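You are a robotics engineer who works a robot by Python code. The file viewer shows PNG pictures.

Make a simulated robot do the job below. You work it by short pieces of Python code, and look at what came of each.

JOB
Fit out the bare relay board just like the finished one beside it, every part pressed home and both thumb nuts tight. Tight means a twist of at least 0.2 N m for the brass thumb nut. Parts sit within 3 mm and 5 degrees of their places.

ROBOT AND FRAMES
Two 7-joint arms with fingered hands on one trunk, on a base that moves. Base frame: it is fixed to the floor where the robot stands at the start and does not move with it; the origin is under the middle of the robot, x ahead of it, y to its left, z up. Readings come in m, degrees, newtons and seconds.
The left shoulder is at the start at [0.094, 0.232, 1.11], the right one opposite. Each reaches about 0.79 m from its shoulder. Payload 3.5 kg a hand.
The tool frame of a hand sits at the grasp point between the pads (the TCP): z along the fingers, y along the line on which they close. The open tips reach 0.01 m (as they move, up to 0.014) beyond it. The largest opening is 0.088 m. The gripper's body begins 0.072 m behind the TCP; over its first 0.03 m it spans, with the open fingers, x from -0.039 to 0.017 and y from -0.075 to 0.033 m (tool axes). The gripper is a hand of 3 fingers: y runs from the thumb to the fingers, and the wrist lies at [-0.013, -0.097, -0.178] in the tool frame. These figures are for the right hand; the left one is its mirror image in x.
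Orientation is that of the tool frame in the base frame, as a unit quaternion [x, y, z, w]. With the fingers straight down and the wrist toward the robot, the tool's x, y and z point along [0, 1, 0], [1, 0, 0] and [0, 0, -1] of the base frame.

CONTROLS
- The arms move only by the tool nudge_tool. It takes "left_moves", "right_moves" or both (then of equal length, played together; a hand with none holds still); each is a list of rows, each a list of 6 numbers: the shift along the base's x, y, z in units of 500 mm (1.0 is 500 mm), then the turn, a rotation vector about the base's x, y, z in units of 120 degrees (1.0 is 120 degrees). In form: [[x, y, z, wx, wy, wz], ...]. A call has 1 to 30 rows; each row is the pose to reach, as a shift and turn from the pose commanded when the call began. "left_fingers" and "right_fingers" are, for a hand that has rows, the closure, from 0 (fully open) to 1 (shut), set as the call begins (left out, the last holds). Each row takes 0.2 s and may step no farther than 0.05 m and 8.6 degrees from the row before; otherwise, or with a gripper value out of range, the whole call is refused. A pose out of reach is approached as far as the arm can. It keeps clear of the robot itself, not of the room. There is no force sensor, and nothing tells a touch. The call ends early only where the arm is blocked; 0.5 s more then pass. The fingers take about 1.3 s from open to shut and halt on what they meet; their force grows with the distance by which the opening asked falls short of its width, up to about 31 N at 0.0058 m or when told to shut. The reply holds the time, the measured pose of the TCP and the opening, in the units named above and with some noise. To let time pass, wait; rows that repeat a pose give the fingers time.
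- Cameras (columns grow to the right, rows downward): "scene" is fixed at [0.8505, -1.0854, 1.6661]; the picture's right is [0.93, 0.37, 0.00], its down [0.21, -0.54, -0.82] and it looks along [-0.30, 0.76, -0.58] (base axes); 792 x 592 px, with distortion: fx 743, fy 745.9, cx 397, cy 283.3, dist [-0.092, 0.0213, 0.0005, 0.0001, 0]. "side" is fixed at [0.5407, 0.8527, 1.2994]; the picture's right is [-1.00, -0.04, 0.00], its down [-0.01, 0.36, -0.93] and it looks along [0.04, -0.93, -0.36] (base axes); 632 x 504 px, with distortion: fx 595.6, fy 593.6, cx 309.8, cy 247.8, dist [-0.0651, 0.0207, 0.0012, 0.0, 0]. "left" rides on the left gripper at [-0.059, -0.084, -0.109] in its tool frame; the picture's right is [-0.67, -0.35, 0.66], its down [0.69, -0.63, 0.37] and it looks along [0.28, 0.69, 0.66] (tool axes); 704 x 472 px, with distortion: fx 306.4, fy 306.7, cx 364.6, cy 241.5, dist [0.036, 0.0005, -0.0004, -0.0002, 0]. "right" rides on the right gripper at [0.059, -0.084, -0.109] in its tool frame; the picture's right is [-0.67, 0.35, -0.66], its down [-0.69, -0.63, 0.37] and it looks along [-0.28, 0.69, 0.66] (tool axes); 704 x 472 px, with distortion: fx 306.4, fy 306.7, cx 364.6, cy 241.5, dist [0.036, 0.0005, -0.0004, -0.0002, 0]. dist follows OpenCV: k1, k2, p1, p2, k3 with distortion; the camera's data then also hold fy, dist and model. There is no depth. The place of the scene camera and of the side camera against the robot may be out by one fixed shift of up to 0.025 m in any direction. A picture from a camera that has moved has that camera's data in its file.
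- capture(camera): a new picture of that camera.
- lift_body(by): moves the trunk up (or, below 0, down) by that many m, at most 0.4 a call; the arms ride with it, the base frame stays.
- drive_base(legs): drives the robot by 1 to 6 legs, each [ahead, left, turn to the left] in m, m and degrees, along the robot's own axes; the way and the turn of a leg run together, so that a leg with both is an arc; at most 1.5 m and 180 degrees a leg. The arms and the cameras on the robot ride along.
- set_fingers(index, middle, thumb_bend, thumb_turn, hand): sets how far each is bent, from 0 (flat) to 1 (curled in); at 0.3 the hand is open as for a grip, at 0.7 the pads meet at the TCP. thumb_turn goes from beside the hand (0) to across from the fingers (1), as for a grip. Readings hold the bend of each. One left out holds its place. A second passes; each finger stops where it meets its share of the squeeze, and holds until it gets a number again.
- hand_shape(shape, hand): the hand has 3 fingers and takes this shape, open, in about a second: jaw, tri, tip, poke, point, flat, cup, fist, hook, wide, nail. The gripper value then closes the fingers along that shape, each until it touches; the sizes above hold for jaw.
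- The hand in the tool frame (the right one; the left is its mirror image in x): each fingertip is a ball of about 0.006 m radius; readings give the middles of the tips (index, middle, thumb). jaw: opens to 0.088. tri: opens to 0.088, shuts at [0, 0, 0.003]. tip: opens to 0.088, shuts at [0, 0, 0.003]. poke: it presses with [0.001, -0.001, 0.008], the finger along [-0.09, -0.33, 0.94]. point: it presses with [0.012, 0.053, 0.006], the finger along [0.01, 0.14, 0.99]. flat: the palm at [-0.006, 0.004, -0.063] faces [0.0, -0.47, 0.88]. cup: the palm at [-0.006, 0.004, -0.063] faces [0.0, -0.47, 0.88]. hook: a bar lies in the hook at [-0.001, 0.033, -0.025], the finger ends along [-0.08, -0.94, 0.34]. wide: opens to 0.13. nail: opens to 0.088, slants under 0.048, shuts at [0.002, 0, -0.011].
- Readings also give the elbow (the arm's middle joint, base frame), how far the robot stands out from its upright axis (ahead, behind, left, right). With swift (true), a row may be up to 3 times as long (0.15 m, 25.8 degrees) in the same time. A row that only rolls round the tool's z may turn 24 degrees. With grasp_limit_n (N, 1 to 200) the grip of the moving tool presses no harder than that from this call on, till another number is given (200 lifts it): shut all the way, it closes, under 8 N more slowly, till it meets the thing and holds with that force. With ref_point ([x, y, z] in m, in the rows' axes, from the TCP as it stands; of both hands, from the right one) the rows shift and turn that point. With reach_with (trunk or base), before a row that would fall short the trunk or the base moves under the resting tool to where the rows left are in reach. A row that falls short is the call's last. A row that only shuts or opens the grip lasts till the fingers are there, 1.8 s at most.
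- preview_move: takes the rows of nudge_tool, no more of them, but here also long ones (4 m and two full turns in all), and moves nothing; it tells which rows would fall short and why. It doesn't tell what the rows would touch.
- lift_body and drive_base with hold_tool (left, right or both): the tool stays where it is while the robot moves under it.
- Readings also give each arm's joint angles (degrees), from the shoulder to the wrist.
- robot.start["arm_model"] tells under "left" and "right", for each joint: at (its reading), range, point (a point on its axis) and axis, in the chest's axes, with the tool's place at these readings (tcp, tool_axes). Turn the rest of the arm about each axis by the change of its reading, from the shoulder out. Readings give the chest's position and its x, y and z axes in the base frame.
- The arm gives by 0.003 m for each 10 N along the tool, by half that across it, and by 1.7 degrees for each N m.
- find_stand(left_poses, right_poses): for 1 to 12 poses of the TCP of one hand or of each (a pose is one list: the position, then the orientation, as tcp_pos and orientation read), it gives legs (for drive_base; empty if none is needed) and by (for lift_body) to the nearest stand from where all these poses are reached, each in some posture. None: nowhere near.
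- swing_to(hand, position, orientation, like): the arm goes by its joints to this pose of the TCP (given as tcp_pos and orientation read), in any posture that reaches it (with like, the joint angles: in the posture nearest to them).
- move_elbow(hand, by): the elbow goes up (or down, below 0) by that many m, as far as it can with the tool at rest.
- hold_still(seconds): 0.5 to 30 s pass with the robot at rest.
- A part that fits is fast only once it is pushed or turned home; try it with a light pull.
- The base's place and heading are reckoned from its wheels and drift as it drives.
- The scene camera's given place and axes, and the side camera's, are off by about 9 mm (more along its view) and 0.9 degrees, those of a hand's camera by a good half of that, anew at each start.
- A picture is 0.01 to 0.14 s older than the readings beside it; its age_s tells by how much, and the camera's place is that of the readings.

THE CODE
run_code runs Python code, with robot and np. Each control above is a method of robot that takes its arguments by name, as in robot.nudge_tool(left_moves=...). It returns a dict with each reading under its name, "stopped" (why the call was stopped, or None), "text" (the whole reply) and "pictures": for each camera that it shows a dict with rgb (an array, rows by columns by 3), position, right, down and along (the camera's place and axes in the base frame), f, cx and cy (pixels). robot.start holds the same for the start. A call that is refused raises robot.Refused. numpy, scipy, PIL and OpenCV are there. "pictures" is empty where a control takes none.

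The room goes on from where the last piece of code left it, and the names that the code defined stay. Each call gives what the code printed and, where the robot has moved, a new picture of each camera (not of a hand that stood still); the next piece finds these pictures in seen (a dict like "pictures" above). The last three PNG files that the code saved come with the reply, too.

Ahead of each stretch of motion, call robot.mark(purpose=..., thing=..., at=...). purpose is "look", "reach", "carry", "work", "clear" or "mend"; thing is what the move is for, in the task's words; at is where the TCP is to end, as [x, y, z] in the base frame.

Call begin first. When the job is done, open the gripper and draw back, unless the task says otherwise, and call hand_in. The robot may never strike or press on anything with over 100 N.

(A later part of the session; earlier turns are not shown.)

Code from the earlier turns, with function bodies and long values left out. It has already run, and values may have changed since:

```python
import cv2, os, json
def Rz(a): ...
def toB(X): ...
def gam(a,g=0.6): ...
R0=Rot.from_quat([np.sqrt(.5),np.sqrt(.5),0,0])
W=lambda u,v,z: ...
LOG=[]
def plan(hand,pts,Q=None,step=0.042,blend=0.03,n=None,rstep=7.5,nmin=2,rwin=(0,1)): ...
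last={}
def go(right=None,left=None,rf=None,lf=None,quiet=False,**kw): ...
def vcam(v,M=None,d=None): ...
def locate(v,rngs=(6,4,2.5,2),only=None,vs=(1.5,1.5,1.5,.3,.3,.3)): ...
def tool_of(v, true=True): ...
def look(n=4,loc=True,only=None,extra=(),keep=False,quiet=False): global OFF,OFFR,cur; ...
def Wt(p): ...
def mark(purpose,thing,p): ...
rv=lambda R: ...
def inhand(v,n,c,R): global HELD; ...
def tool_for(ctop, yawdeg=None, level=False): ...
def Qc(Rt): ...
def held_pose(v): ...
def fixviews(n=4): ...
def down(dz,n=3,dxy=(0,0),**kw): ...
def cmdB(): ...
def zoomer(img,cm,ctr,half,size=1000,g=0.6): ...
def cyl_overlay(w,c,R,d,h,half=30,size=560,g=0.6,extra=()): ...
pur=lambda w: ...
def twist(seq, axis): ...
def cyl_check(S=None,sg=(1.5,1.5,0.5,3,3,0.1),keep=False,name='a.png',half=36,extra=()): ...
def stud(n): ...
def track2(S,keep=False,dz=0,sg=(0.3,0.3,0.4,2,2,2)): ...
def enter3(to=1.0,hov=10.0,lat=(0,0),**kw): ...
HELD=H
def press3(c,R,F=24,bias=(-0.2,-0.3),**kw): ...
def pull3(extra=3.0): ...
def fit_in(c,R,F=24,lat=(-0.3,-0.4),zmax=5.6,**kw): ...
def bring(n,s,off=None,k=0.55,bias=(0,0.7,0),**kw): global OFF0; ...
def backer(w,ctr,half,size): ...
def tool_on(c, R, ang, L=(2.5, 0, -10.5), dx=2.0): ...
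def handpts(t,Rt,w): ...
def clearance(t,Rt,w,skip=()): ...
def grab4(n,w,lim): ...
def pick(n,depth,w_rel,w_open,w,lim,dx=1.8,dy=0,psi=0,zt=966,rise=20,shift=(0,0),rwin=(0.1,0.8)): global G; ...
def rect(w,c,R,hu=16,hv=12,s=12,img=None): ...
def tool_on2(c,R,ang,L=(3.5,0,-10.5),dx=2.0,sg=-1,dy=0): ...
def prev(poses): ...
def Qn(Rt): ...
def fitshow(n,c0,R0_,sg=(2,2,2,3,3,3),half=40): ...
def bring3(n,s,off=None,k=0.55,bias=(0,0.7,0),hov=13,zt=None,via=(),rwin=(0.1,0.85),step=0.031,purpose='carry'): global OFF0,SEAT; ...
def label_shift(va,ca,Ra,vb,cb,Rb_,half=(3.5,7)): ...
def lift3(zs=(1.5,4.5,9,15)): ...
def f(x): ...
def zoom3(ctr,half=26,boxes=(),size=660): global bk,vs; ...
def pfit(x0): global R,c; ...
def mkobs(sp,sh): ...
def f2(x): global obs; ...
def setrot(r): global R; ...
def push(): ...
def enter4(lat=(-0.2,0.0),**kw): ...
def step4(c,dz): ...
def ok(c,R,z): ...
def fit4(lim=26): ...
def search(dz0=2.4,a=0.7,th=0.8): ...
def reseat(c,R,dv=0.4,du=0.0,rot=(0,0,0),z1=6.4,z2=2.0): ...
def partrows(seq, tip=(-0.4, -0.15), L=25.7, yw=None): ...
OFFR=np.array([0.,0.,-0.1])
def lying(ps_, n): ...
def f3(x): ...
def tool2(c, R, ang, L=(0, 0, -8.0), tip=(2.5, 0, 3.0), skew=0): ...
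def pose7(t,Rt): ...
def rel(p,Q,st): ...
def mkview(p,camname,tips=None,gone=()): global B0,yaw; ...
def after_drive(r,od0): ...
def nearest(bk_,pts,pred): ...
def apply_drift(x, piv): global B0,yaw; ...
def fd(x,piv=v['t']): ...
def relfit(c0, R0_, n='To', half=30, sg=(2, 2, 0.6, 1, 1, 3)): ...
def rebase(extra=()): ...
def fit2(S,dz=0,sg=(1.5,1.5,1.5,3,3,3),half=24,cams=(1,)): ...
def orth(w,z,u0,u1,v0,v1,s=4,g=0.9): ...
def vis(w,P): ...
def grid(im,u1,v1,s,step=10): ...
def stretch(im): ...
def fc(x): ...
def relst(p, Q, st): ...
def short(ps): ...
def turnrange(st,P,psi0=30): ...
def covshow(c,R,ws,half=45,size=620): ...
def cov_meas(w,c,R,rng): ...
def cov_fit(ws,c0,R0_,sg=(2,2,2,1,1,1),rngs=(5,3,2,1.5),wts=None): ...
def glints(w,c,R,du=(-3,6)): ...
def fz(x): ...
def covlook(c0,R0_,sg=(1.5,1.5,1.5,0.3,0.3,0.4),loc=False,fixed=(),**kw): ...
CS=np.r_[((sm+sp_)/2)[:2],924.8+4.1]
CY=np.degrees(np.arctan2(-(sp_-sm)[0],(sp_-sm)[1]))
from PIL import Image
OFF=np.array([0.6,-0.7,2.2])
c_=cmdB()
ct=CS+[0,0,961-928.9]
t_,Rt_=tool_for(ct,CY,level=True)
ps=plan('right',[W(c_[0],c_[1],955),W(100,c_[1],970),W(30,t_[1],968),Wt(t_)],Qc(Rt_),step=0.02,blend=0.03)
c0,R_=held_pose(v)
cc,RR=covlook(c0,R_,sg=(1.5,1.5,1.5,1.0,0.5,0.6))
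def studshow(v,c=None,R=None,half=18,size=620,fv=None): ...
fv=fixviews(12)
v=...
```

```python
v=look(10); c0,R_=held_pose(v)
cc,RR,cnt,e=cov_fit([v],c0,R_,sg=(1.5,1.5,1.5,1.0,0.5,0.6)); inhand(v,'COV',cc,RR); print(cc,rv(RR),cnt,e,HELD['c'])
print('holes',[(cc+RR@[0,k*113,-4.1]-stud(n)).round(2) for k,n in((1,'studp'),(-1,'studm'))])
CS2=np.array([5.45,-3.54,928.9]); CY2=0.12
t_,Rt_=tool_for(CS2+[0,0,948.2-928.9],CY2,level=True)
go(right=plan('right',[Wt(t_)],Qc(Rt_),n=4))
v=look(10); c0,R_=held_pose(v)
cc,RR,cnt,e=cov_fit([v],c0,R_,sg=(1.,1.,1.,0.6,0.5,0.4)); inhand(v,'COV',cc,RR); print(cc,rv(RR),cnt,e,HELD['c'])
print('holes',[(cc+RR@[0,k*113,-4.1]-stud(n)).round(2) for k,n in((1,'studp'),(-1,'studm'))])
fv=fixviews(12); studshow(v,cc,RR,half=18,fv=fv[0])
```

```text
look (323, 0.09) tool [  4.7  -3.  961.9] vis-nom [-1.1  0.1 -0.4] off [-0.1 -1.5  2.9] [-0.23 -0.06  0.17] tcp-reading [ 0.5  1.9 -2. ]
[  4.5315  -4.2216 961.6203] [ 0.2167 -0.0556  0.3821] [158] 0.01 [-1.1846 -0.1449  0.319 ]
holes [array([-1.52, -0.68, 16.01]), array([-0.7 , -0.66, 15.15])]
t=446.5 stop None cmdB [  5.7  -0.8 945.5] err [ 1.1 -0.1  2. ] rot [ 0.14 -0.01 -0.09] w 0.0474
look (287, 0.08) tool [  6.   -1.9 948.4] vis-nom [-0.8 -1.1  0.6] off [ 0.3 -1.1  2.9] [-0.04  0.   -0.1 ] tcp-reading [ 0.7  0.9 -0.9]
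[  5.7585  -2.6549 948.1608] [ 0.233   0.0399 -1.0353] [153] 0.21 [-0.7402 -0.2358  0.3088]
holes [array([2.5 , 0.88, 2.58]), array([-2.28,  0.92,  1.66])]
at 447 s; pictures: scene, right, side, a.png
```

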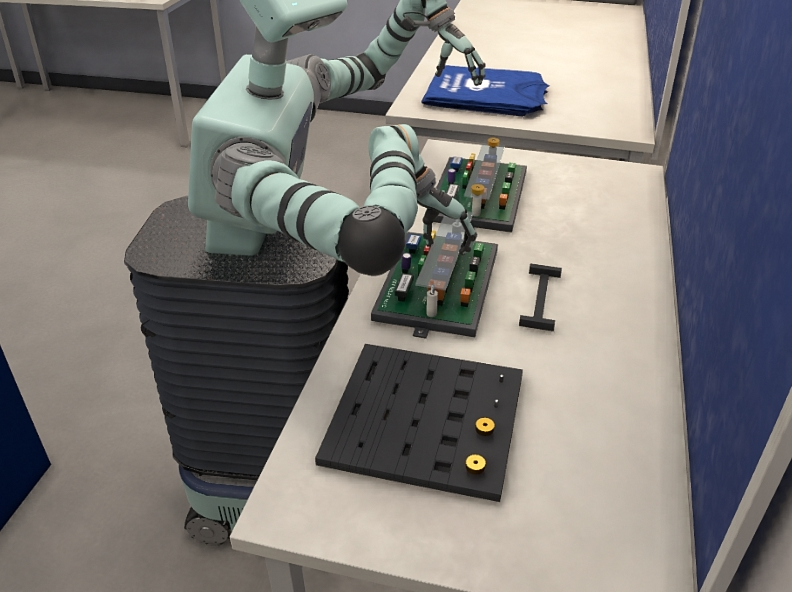

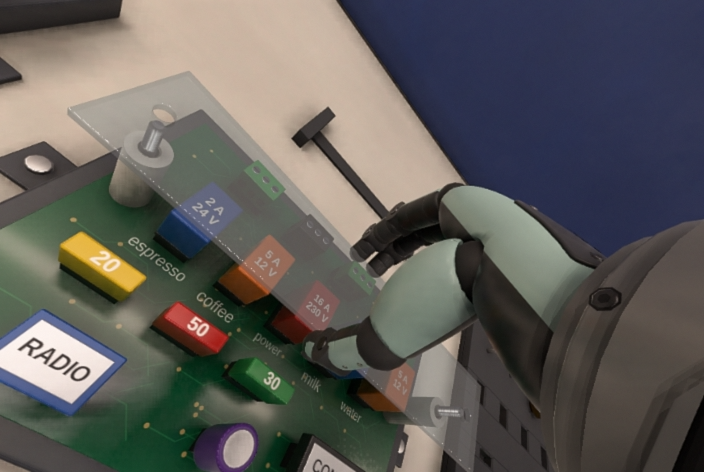

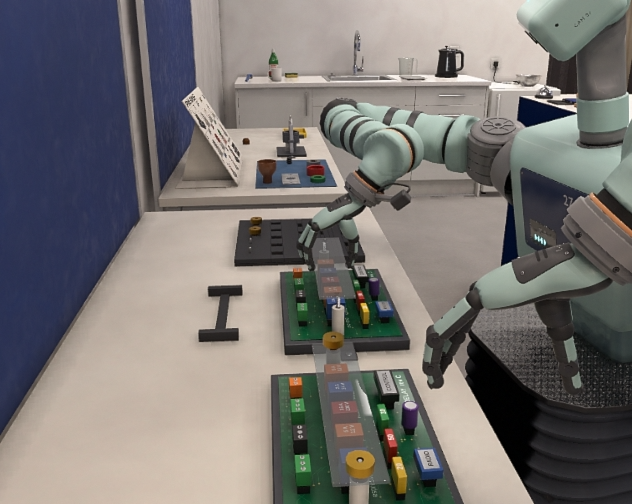

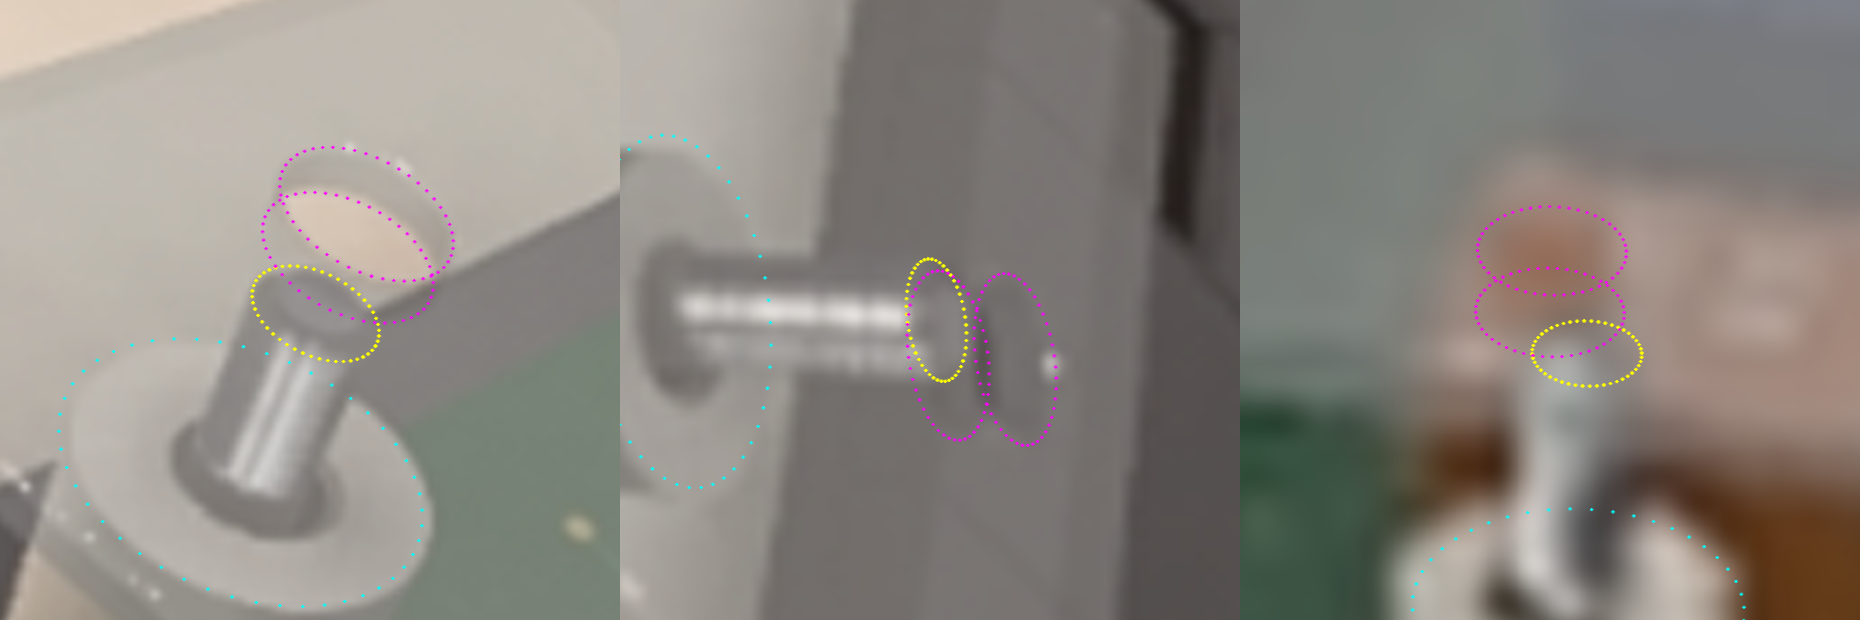

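```python
v=look(12)
for i in range(2):
    cc,RR,cnt,e=cov_fit([v],cc,RR,sg=(1.5,1.5,1.5,1.5,1,1.5)); print(cc,rv(RR),cnt,e)
inhand(v,'COV',cc,RR); print(HELD['c'],last['right_fingertips'])
print('holes',[(cc+RR@[0,k*113,-4.1]-stud(n)).round(2) for k,n in((1,'studp'),(-1,'studm'))])
studshow(v,cc,RR,half=18,fv=fv[0]); 
import shutil; shutil.copy('a.png','b.png')
covshow(cc,RR,[(v,100),(v,-100),(fv[0],-100)],half=40)
```

```text
look (288, 0.08) tool [  6.   -1.9 948.4] vis-nom [-0.8 -1.1  0.6] off [ 0.3 -1.1  2.9] [-0.05  0.   -0.1 ] tcp-reading [ 0.7  0.9 -0.9]
[  5.779   -2.5953 948.1195] [ 0.2025 -0.0001 -1.0537] [154] 0.03
[  5.8011  -2.5597 948.0932] [ 0.184  -0.023  -1.0694] [153] 0.03
[-0.6452 -0.1934  0.3697] [[0.0052, 0.0295, 0.0031], [-0.0095, 0.0296, 0.0027], [0.001, -0.0307, 0.002]]
holes [array([2.61, 0.97, 2.41]), array([-2.3 ,  1.01,  1.69])]
at 447 s; pictures: b.png, a.png
```

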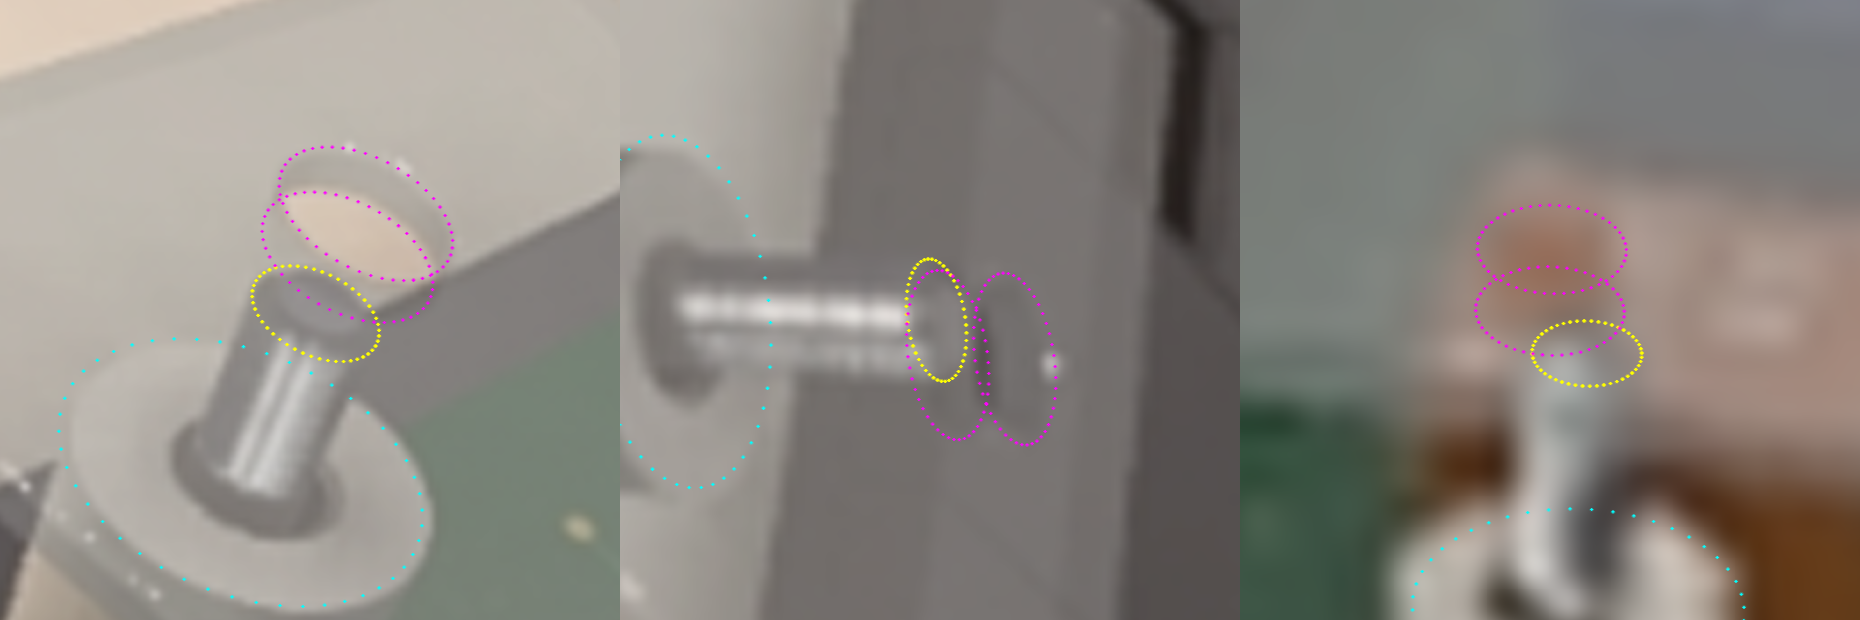

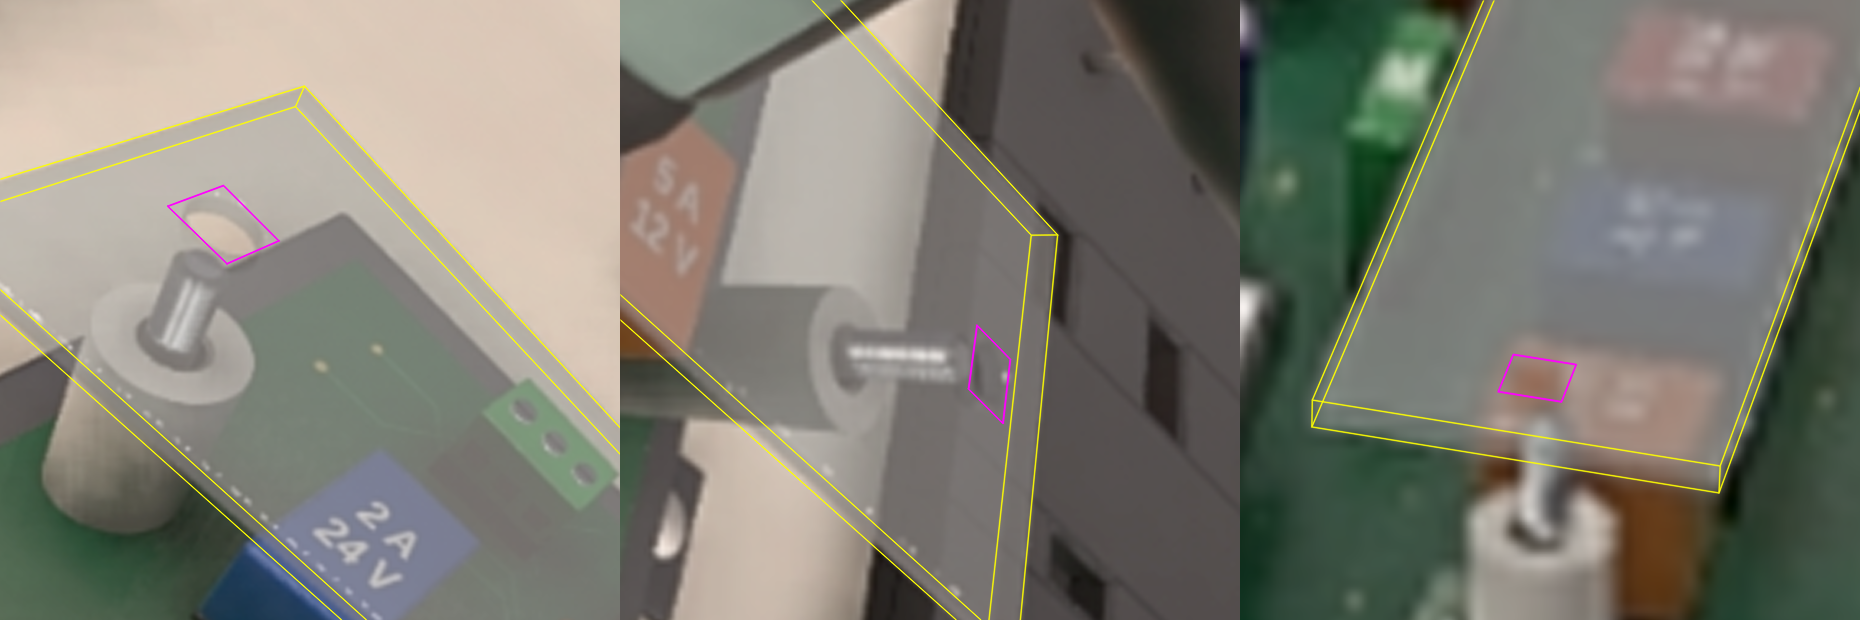

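```python
for L_ in LOG[-6:]:
    print(L_['r']['time_s'],L_['r']['right_fingertips'],L_['r']['right_bend'],L_['r']['right_grip_width'],L_['r']['right_joint angles'])
r_=robot.capture(camera='right'); print(r_.get('right_fingertips'))
print(HELD['R'])
```

```text
437.2 [[0.0009, 0.0145, 0.0029], [-0.0084, -0.0033, -0.0403], [0.0001, -0.0176, 0.0025]] [0.61, 0.93, 0.61, 1.0] 0.0196 [75.7, 57.6, -55.1, 104.7, 79.5, -99.7, 100.2]
439.5 [[0.0053, 0.038, 0.0045], [-0.0094, 0.0378, 0.003], [0.0003, -0.0383, 0.0021]] [0.41, 0.41, 0.42, 0.99] 0.0636 [73.4, 56.1, -56.3, 104.0, 75.4, -98.0, 100.7]
440.8 [[0.0052, 0.0295, 0.0031], [-0.0092, 0.0306, 0.0029], [-0.0008, -0.0303, 0.0015]] [0.48, 0.48, 0.49, 1.0] 0.0476 [73.4, 56.1, -56.3, 104.0, 75.4, -98.0, 100.7]
442.0 [[0.0052, 0.0295, 0.0031], [-0.0095, 0.0296, 0.0027], [-0.0008, -0.0303, 0.0015]] [0.48, 0.48, 0.49, 1.0] 0.0474 [75.4, 57.0, -55.6, 104.5, 78.6, -100.1, 101.1]
445.5 [[0.0052, 0.0295, 0.0031], [-0.0095, 0.0296, 0.0027], [-0.0008, -0.0303, 0.0015]] [0.48, 0.48, 0.49, 1.0] 0.0474 [93.0, 68.5, -65.2, 142.8, 106.6, -122.3, 143.2]
446.5 [[0.0052, 0.0295, 0.0031], [-0.0095, 0.0296, 0.0027], [0.001, -0.0307, 0.002]] [0.48, 0.48, 0.49, 0.99] 0.0474 [90.5, 67.1, -65.3, 142.7, 104.7, -123.6, 144.7]
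None
[[-0.007   0.9991 -0.043 ]
 [ 1.      0.0068 -0.0051]
 [-0.0048 -0.043  -0.9991]]
at 447 s; pictures: none, as the robot has not moved
```

```python
def covmeas(show=True):
    global cc,RR,v
    v=look(12,quiet=True); cc,RR=held_pose(v)
    for i in range(2): cc,RR,cnt,e=cov_fit([v],cc,RR,sg=(1.5,1.5,1.5,1.5,1,1.5))
    inhand(v,'COV',cc,RR); print('tool',v['t'].round(1),'off',OFF.round(1),OFFR.round(2),'cover',cc.round(1),rv(RR).round(2),cnt,e,HELD['c'].round(1),last['right_fingertips'])
    print('holes',[(cc+RR@[0,k*113,-4.1]-stud(n)).round(2) for k,n in((1,'studp'),(-1,'studm'))])
    if show: studshow(v,cc,RR,half=18,fv=fixviews(12)[0])
t_,Rt_=tool_for(CS2+[0,0,947.2-928.9],CY2,level=True)
go(right=plan('right',[Wt(t_)],Qc(Rt_),n=3))
covmeas()
```

```text
t=447.4 stop None cmdB [  5.3  -1.8 944.7] err [-0.8 -0.5  1.6] rot [-0.08  0.1  -0.06] w 0.0474
tool [  4.7  -2.8 946.8] off [-0.6 -1.   2.2] [-0.04  0.08  0.02] cover [  4.4  -3.5 946.6] [ 0.    0.19 -0.07] [158] 0.03 [-0.7 -0.3  0.3] [[0.0052, 0.0295, 0.0031], [-0.0095, 0.0296, 0.0027], [0.001, -0.0307, 0.002]]
holes [array([-0.78,  0.03,  0.57]), array([-1.73,  0.03,  0.55])]
at 447 s; pictures: scene, side, a.png
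```

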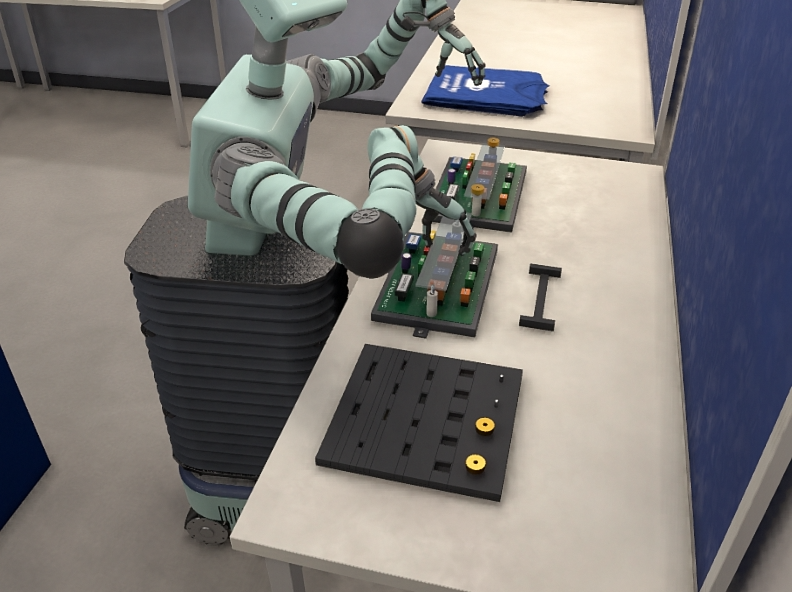

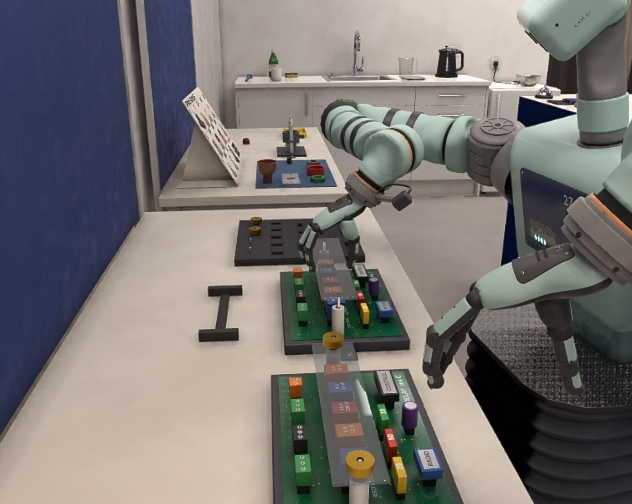

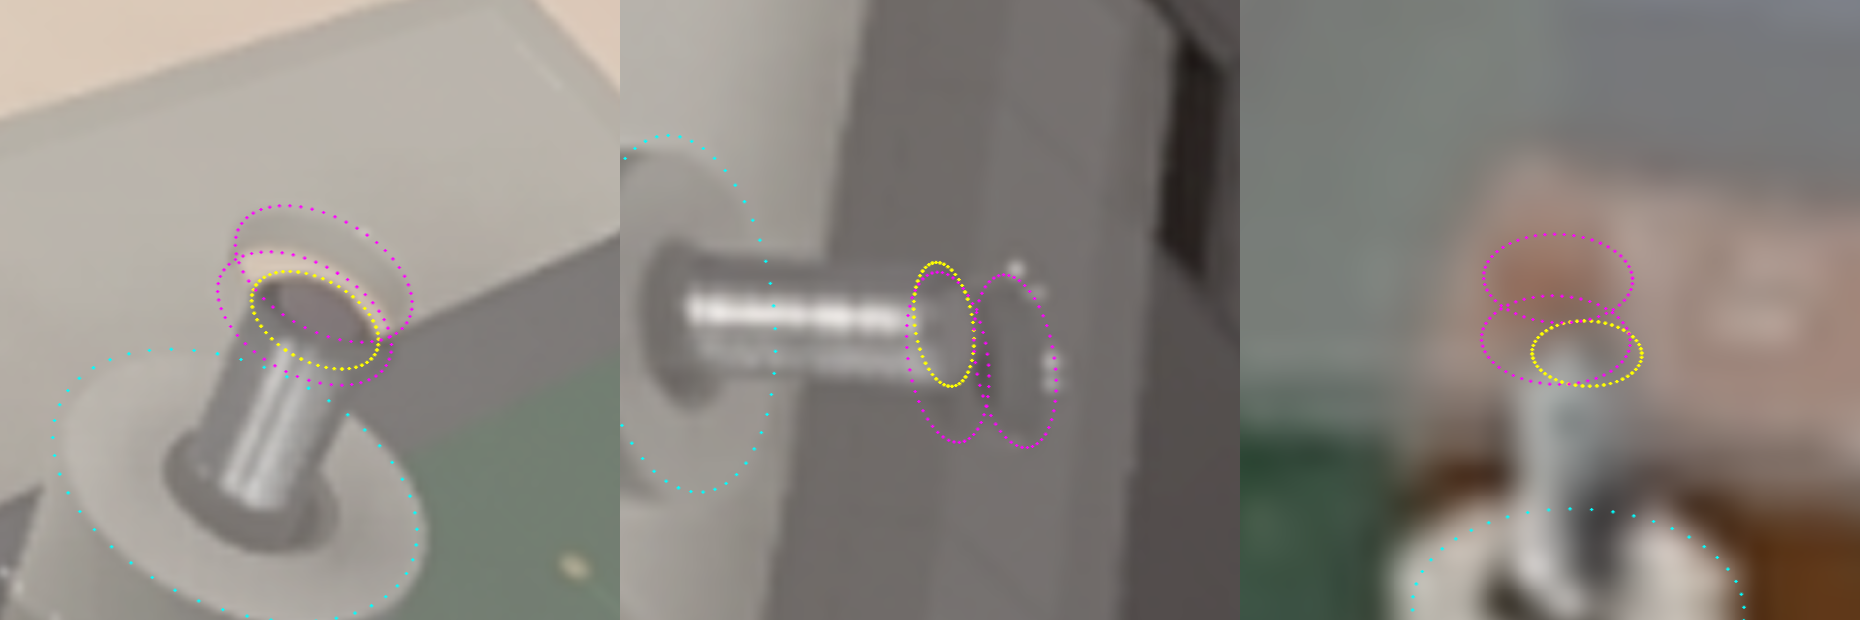

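```python
ax=cc.copy()
go(right=twist([(0.1,0.8,0,0),(0.15,0.9,0,-1.0),(0.15,0.9,0,-2.8),(0.15,0.9,0,-4.5)],ax))
covmeas()
```

```text
t=448.7 stop None cmdB [  6.2  -1.8 940.2] err [0.6 0.4 2.6] rot [ 0.17  0.17 -0.05] w 0.0472
tool [  6.3  -3.  943.1] off [ 0.1 -1.2  3. ] [-0.    0.05 -0.12] cover [  6.1  -3.8 942.8] [-2.2   0.21  0.85] [157] 0.21 [-0.8 -0.2  0.4] [[0.0052, 0.0295, 0.0031], [-0.0095, 0.0296, 0.0027], [-0.0005, -0.0293, 0.002]]
holes [array([-0.9 , -0.56, -7.62]), array([ 1.76, -0.36,  1.06])]
at 449 s; pictures: scene, right, side, a.png
```

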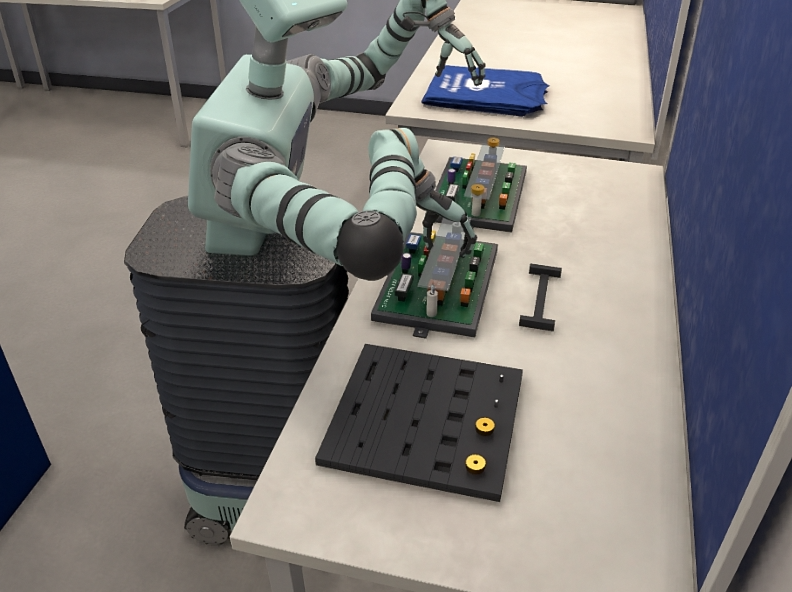

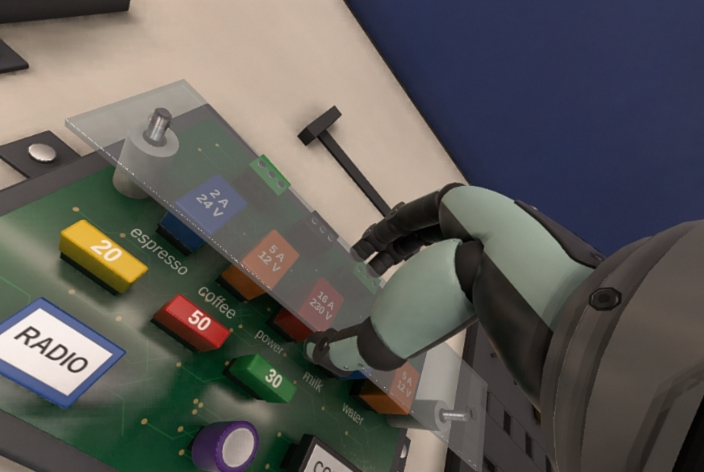

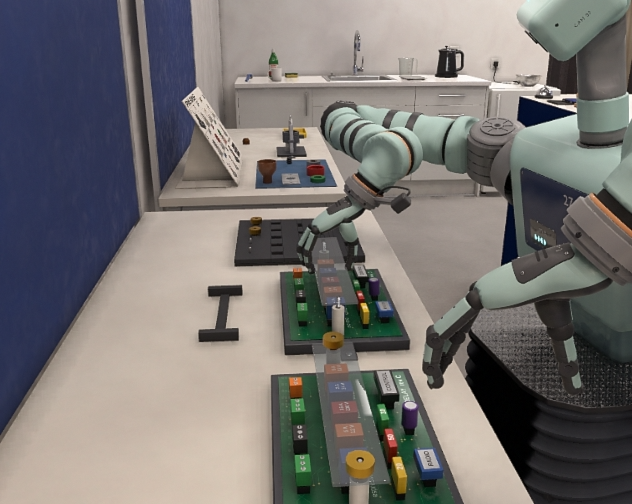

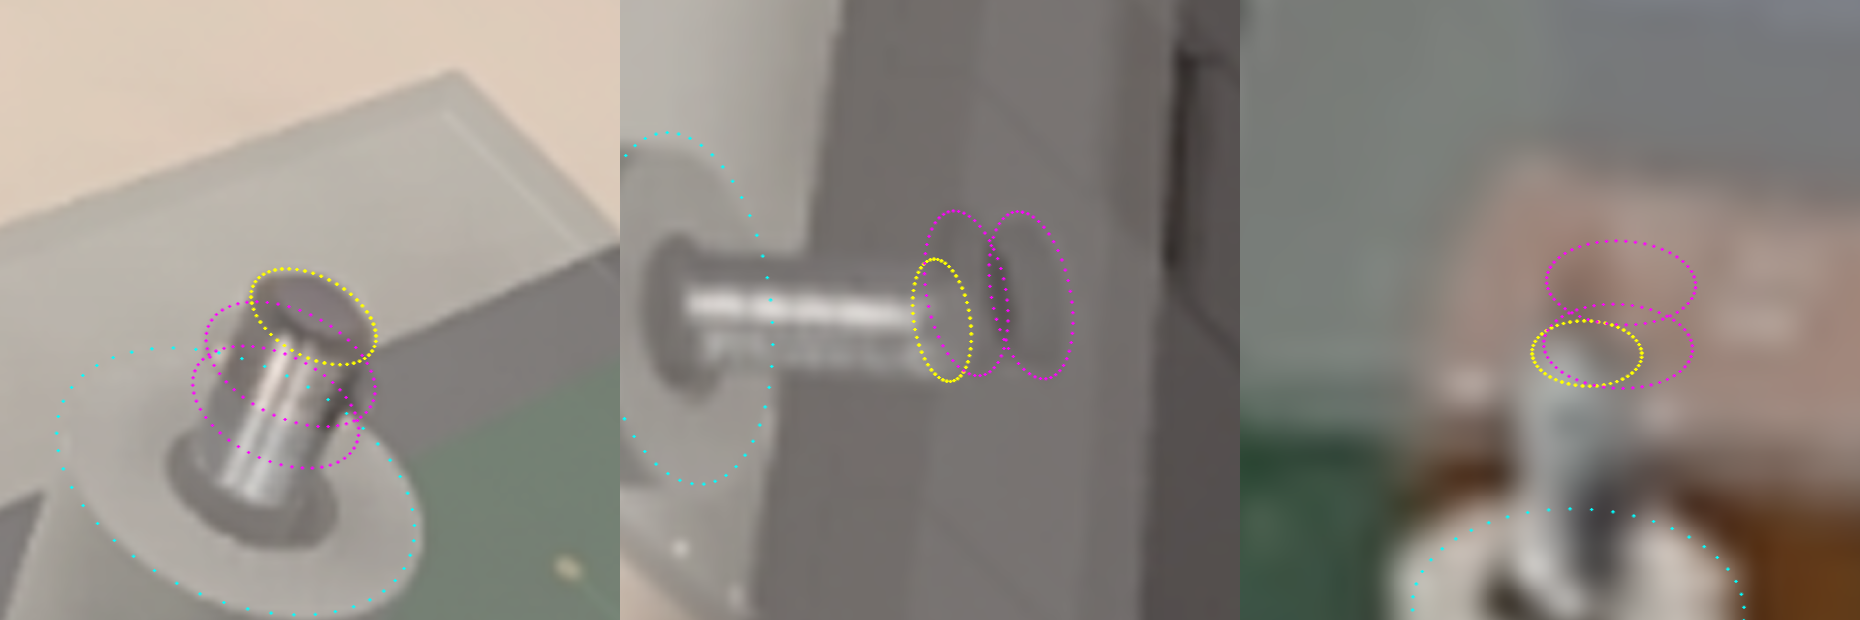

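```python
ax=stud('studp')
go(right=twist([(-0.3,0,0.2,0),(-0.55,0.0,0.3,0),(-0.55,0.0,0.3,-1.0),(-0.55,0.0,0.3,-2.5)],ax))
covmeas()
```

```text
t=449.7 stop None cmdB [  5.1  -1.5 937.7] err [0.7 0.5 1.8] rot [-0.08  0.09  0.02] w 0.0472
tool [  6.9  -1.1 941.6] off [1.8 0.4 3.9] [-0.26  0.13  0.21] cover [  7.7   1.4 938.9] [-1.86  1.53 -0.42] [153] 0.22 [2.6 0.8 2.6] [[0.0052, 0.0295, 0.0031], [-0.0095, 0.0296, 0.0027], [-0.0005, -0.0293, 0.002]]
holes [array([  3.01,   4.72, -10.84]), array([ 0.78,  4.85, -3.47])]
at 450 s; pictures: scene, side, a.png
```

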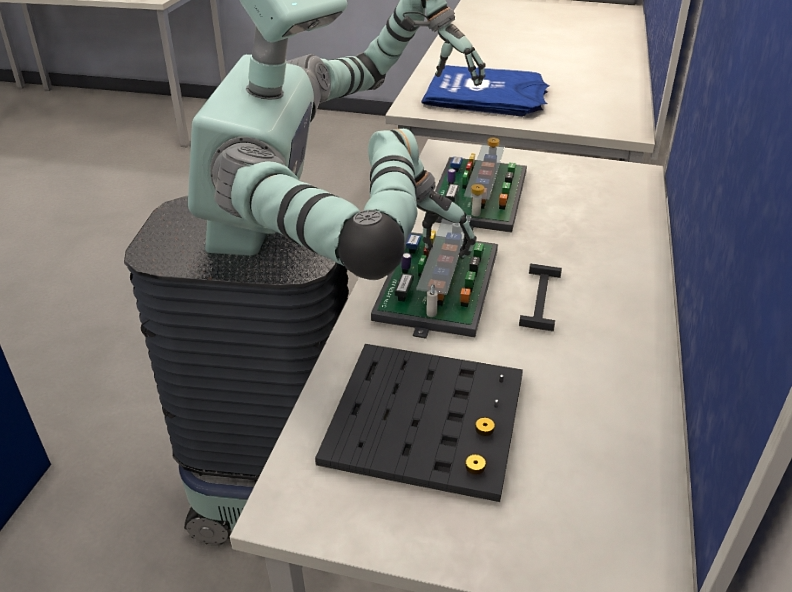

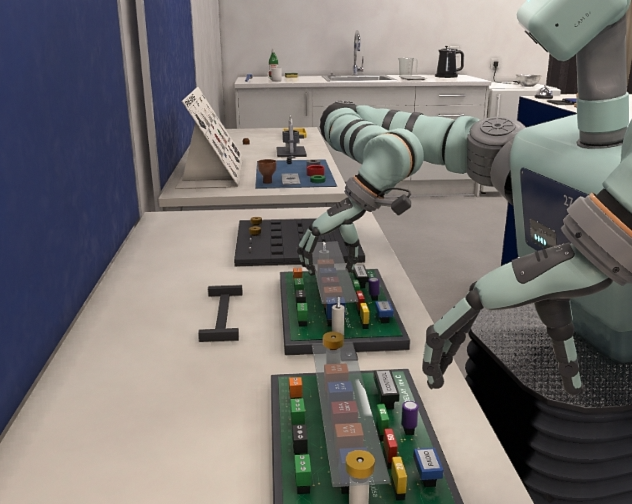

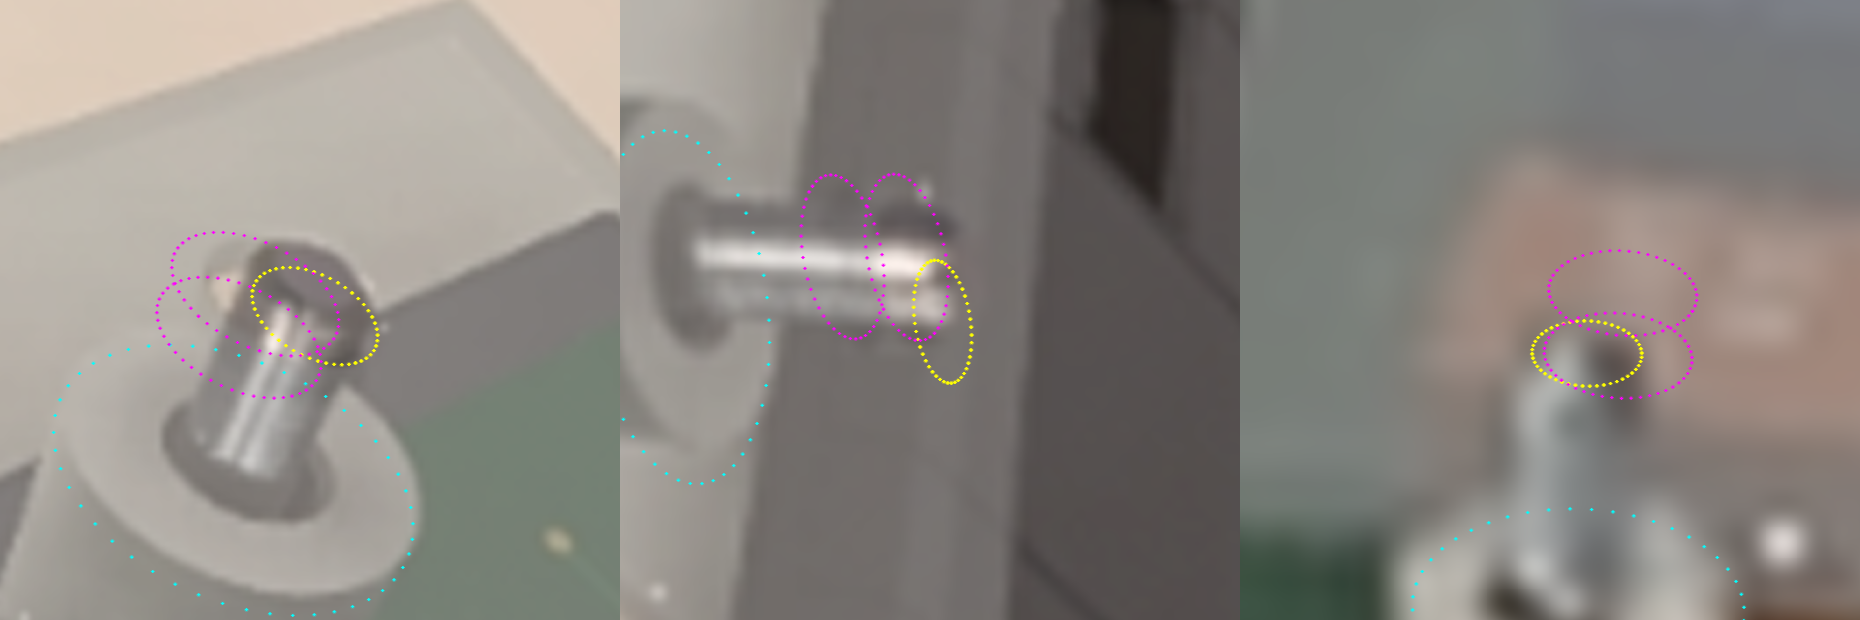

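```python
for i in range(2): v=look(12)
cc,RR=np.array([5.4,-3.5,940.2]),Rz(np.radians(0.1))
for i in range(2): cc,RR,cnt,e=cov_fit([v],cc,RR,sg=(1.5,1.5,1.5,1.5,1,1.5))
print(cc,rv(RR),cnt,e)
print('holes',[(cc+RR@[0,k*113,-4.1]-stud(n)).round(2) for k,n in((1,'studp'),(-1,'studm'))])
fv=fixviews(12); studshow(v,cc,RR,half=18,fv=fv[0])
Image.fromarray(np.hstack([zoomer(w['rgb'],vcam(w),stud(n),20,size=620,g=0.8)[0] for w,n in((v,'studp'),(v,'studm'),(fv[0],'studm'))])).save('b.png')
```

```text
look (160, 0.28) tool [  7.   -1.1 941.6] vis-nom [-0.  -0.7  0.7] off [1.8 0.4 3.9] [-0.28  0.14  0.23] tcp-reading [-1.1  0.1 -2.1]
look (158, 0.29) tool [  6.9  -1.1 941.6] vis-nom [-0.1 -0.7  0.8] off [1.8 0.4 4. ] [-0.26  0.14  0.25] tcp-reading [-1.1  0.2 -2.1]
[  6.6371  -2.4025 941.3922] [0.3628 0.2647 0.7849] [162] 0.2
holes [array([-0.23,  1.14, -3.93]), array([ 2.17,  1.17, -5.37])]
at 450 s; pictures: a.png, b.png
```

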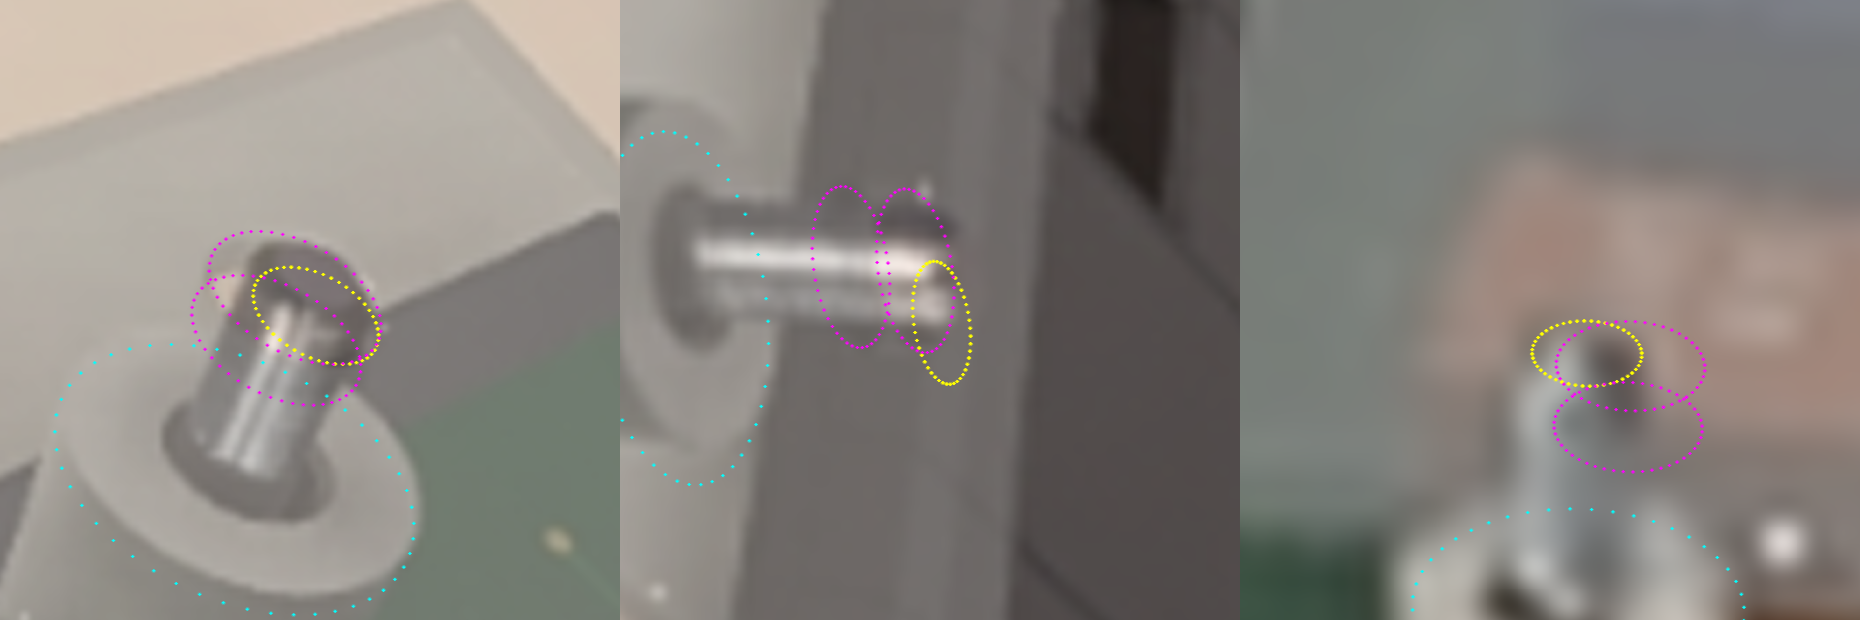

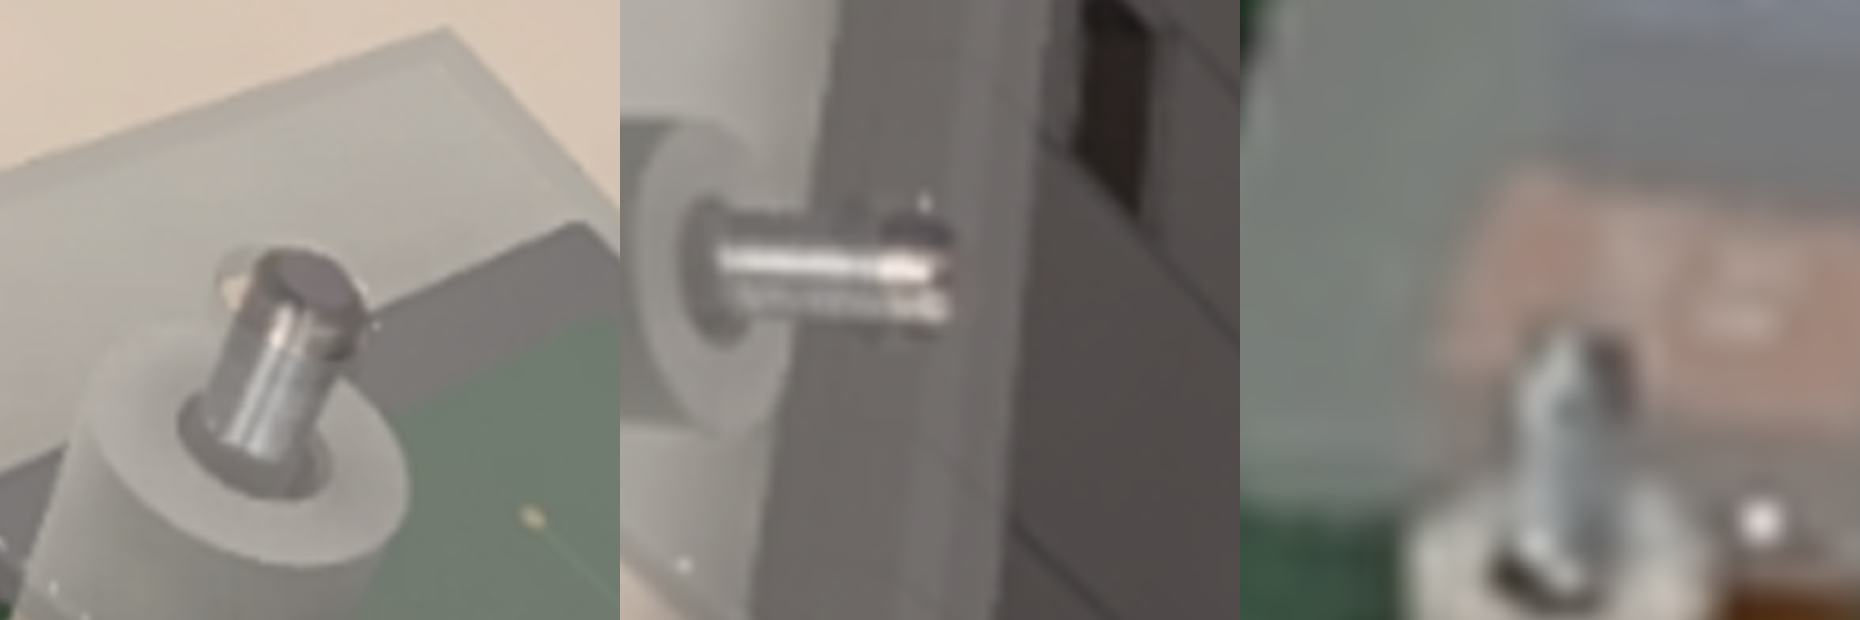

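```python
print(clearance(np.array([5.6,-2.7,928.5]),cur['Rt'],64))
down(11.3,n=5,dxy=(-0.1,-0.1))
v=look(12,loc=False)
r_=locate(v,rngs=(6,4,3,2,1.5),only=None,vs=(.8,.8,.8,.15,.15,.15)); print(r_, tool_of(v)[0])
t,Rt=tool_of(v); v['t']=t; v['Rt']=Rt
cc,RR=np.array([5.4,-3.5,928.9]),Rz(np.radians(0.1))
for i in range(2): cc,RR,cnt,e=cov_fit([v],cc,RR,sg=(1.5,1.5,1.5,1.5,1,1.5))
print(cc,rv(RR),cnt,e)
print('holes',[(cc+RR@[0,k*113,-4.1]-stud(n)).round(2) for k,n in((1,'studp'),(-1,'studm'))])
fv=fixviews(12); studshow(v,cc,RR,half=22,fv=fv[0])
```

```text
[(10.2, 'F30@'), (12.1, 'Tg2@'), (12.6, 'Tk@')]
t=451.7 stop None cmdB [  5.   -1.6 926.4] err [1.8 0.4 3.8] rot [-0.08  0.09  0.02] w 0.0472
look None tool [  7.4  -2.1 928.5] vis-nom [0. 0. 0.] off [ 2.4 -0.4  2.2] [-0.12  0.06  0.  ] tcp-reading [-0.6  0.9  1.7]
(284, 0.1) [  5.6486  -3.123  929.3477]
[  5.4044  -4.2721 929.2137] [0.0265 0.3529 0.4818] [156] 0.03
holes [array([ -0.87,  -0.74, -16.77]), array([  0.34,  -0.73, -16.88])]
at 452 s; pictures: scene, right, side, a.png
```

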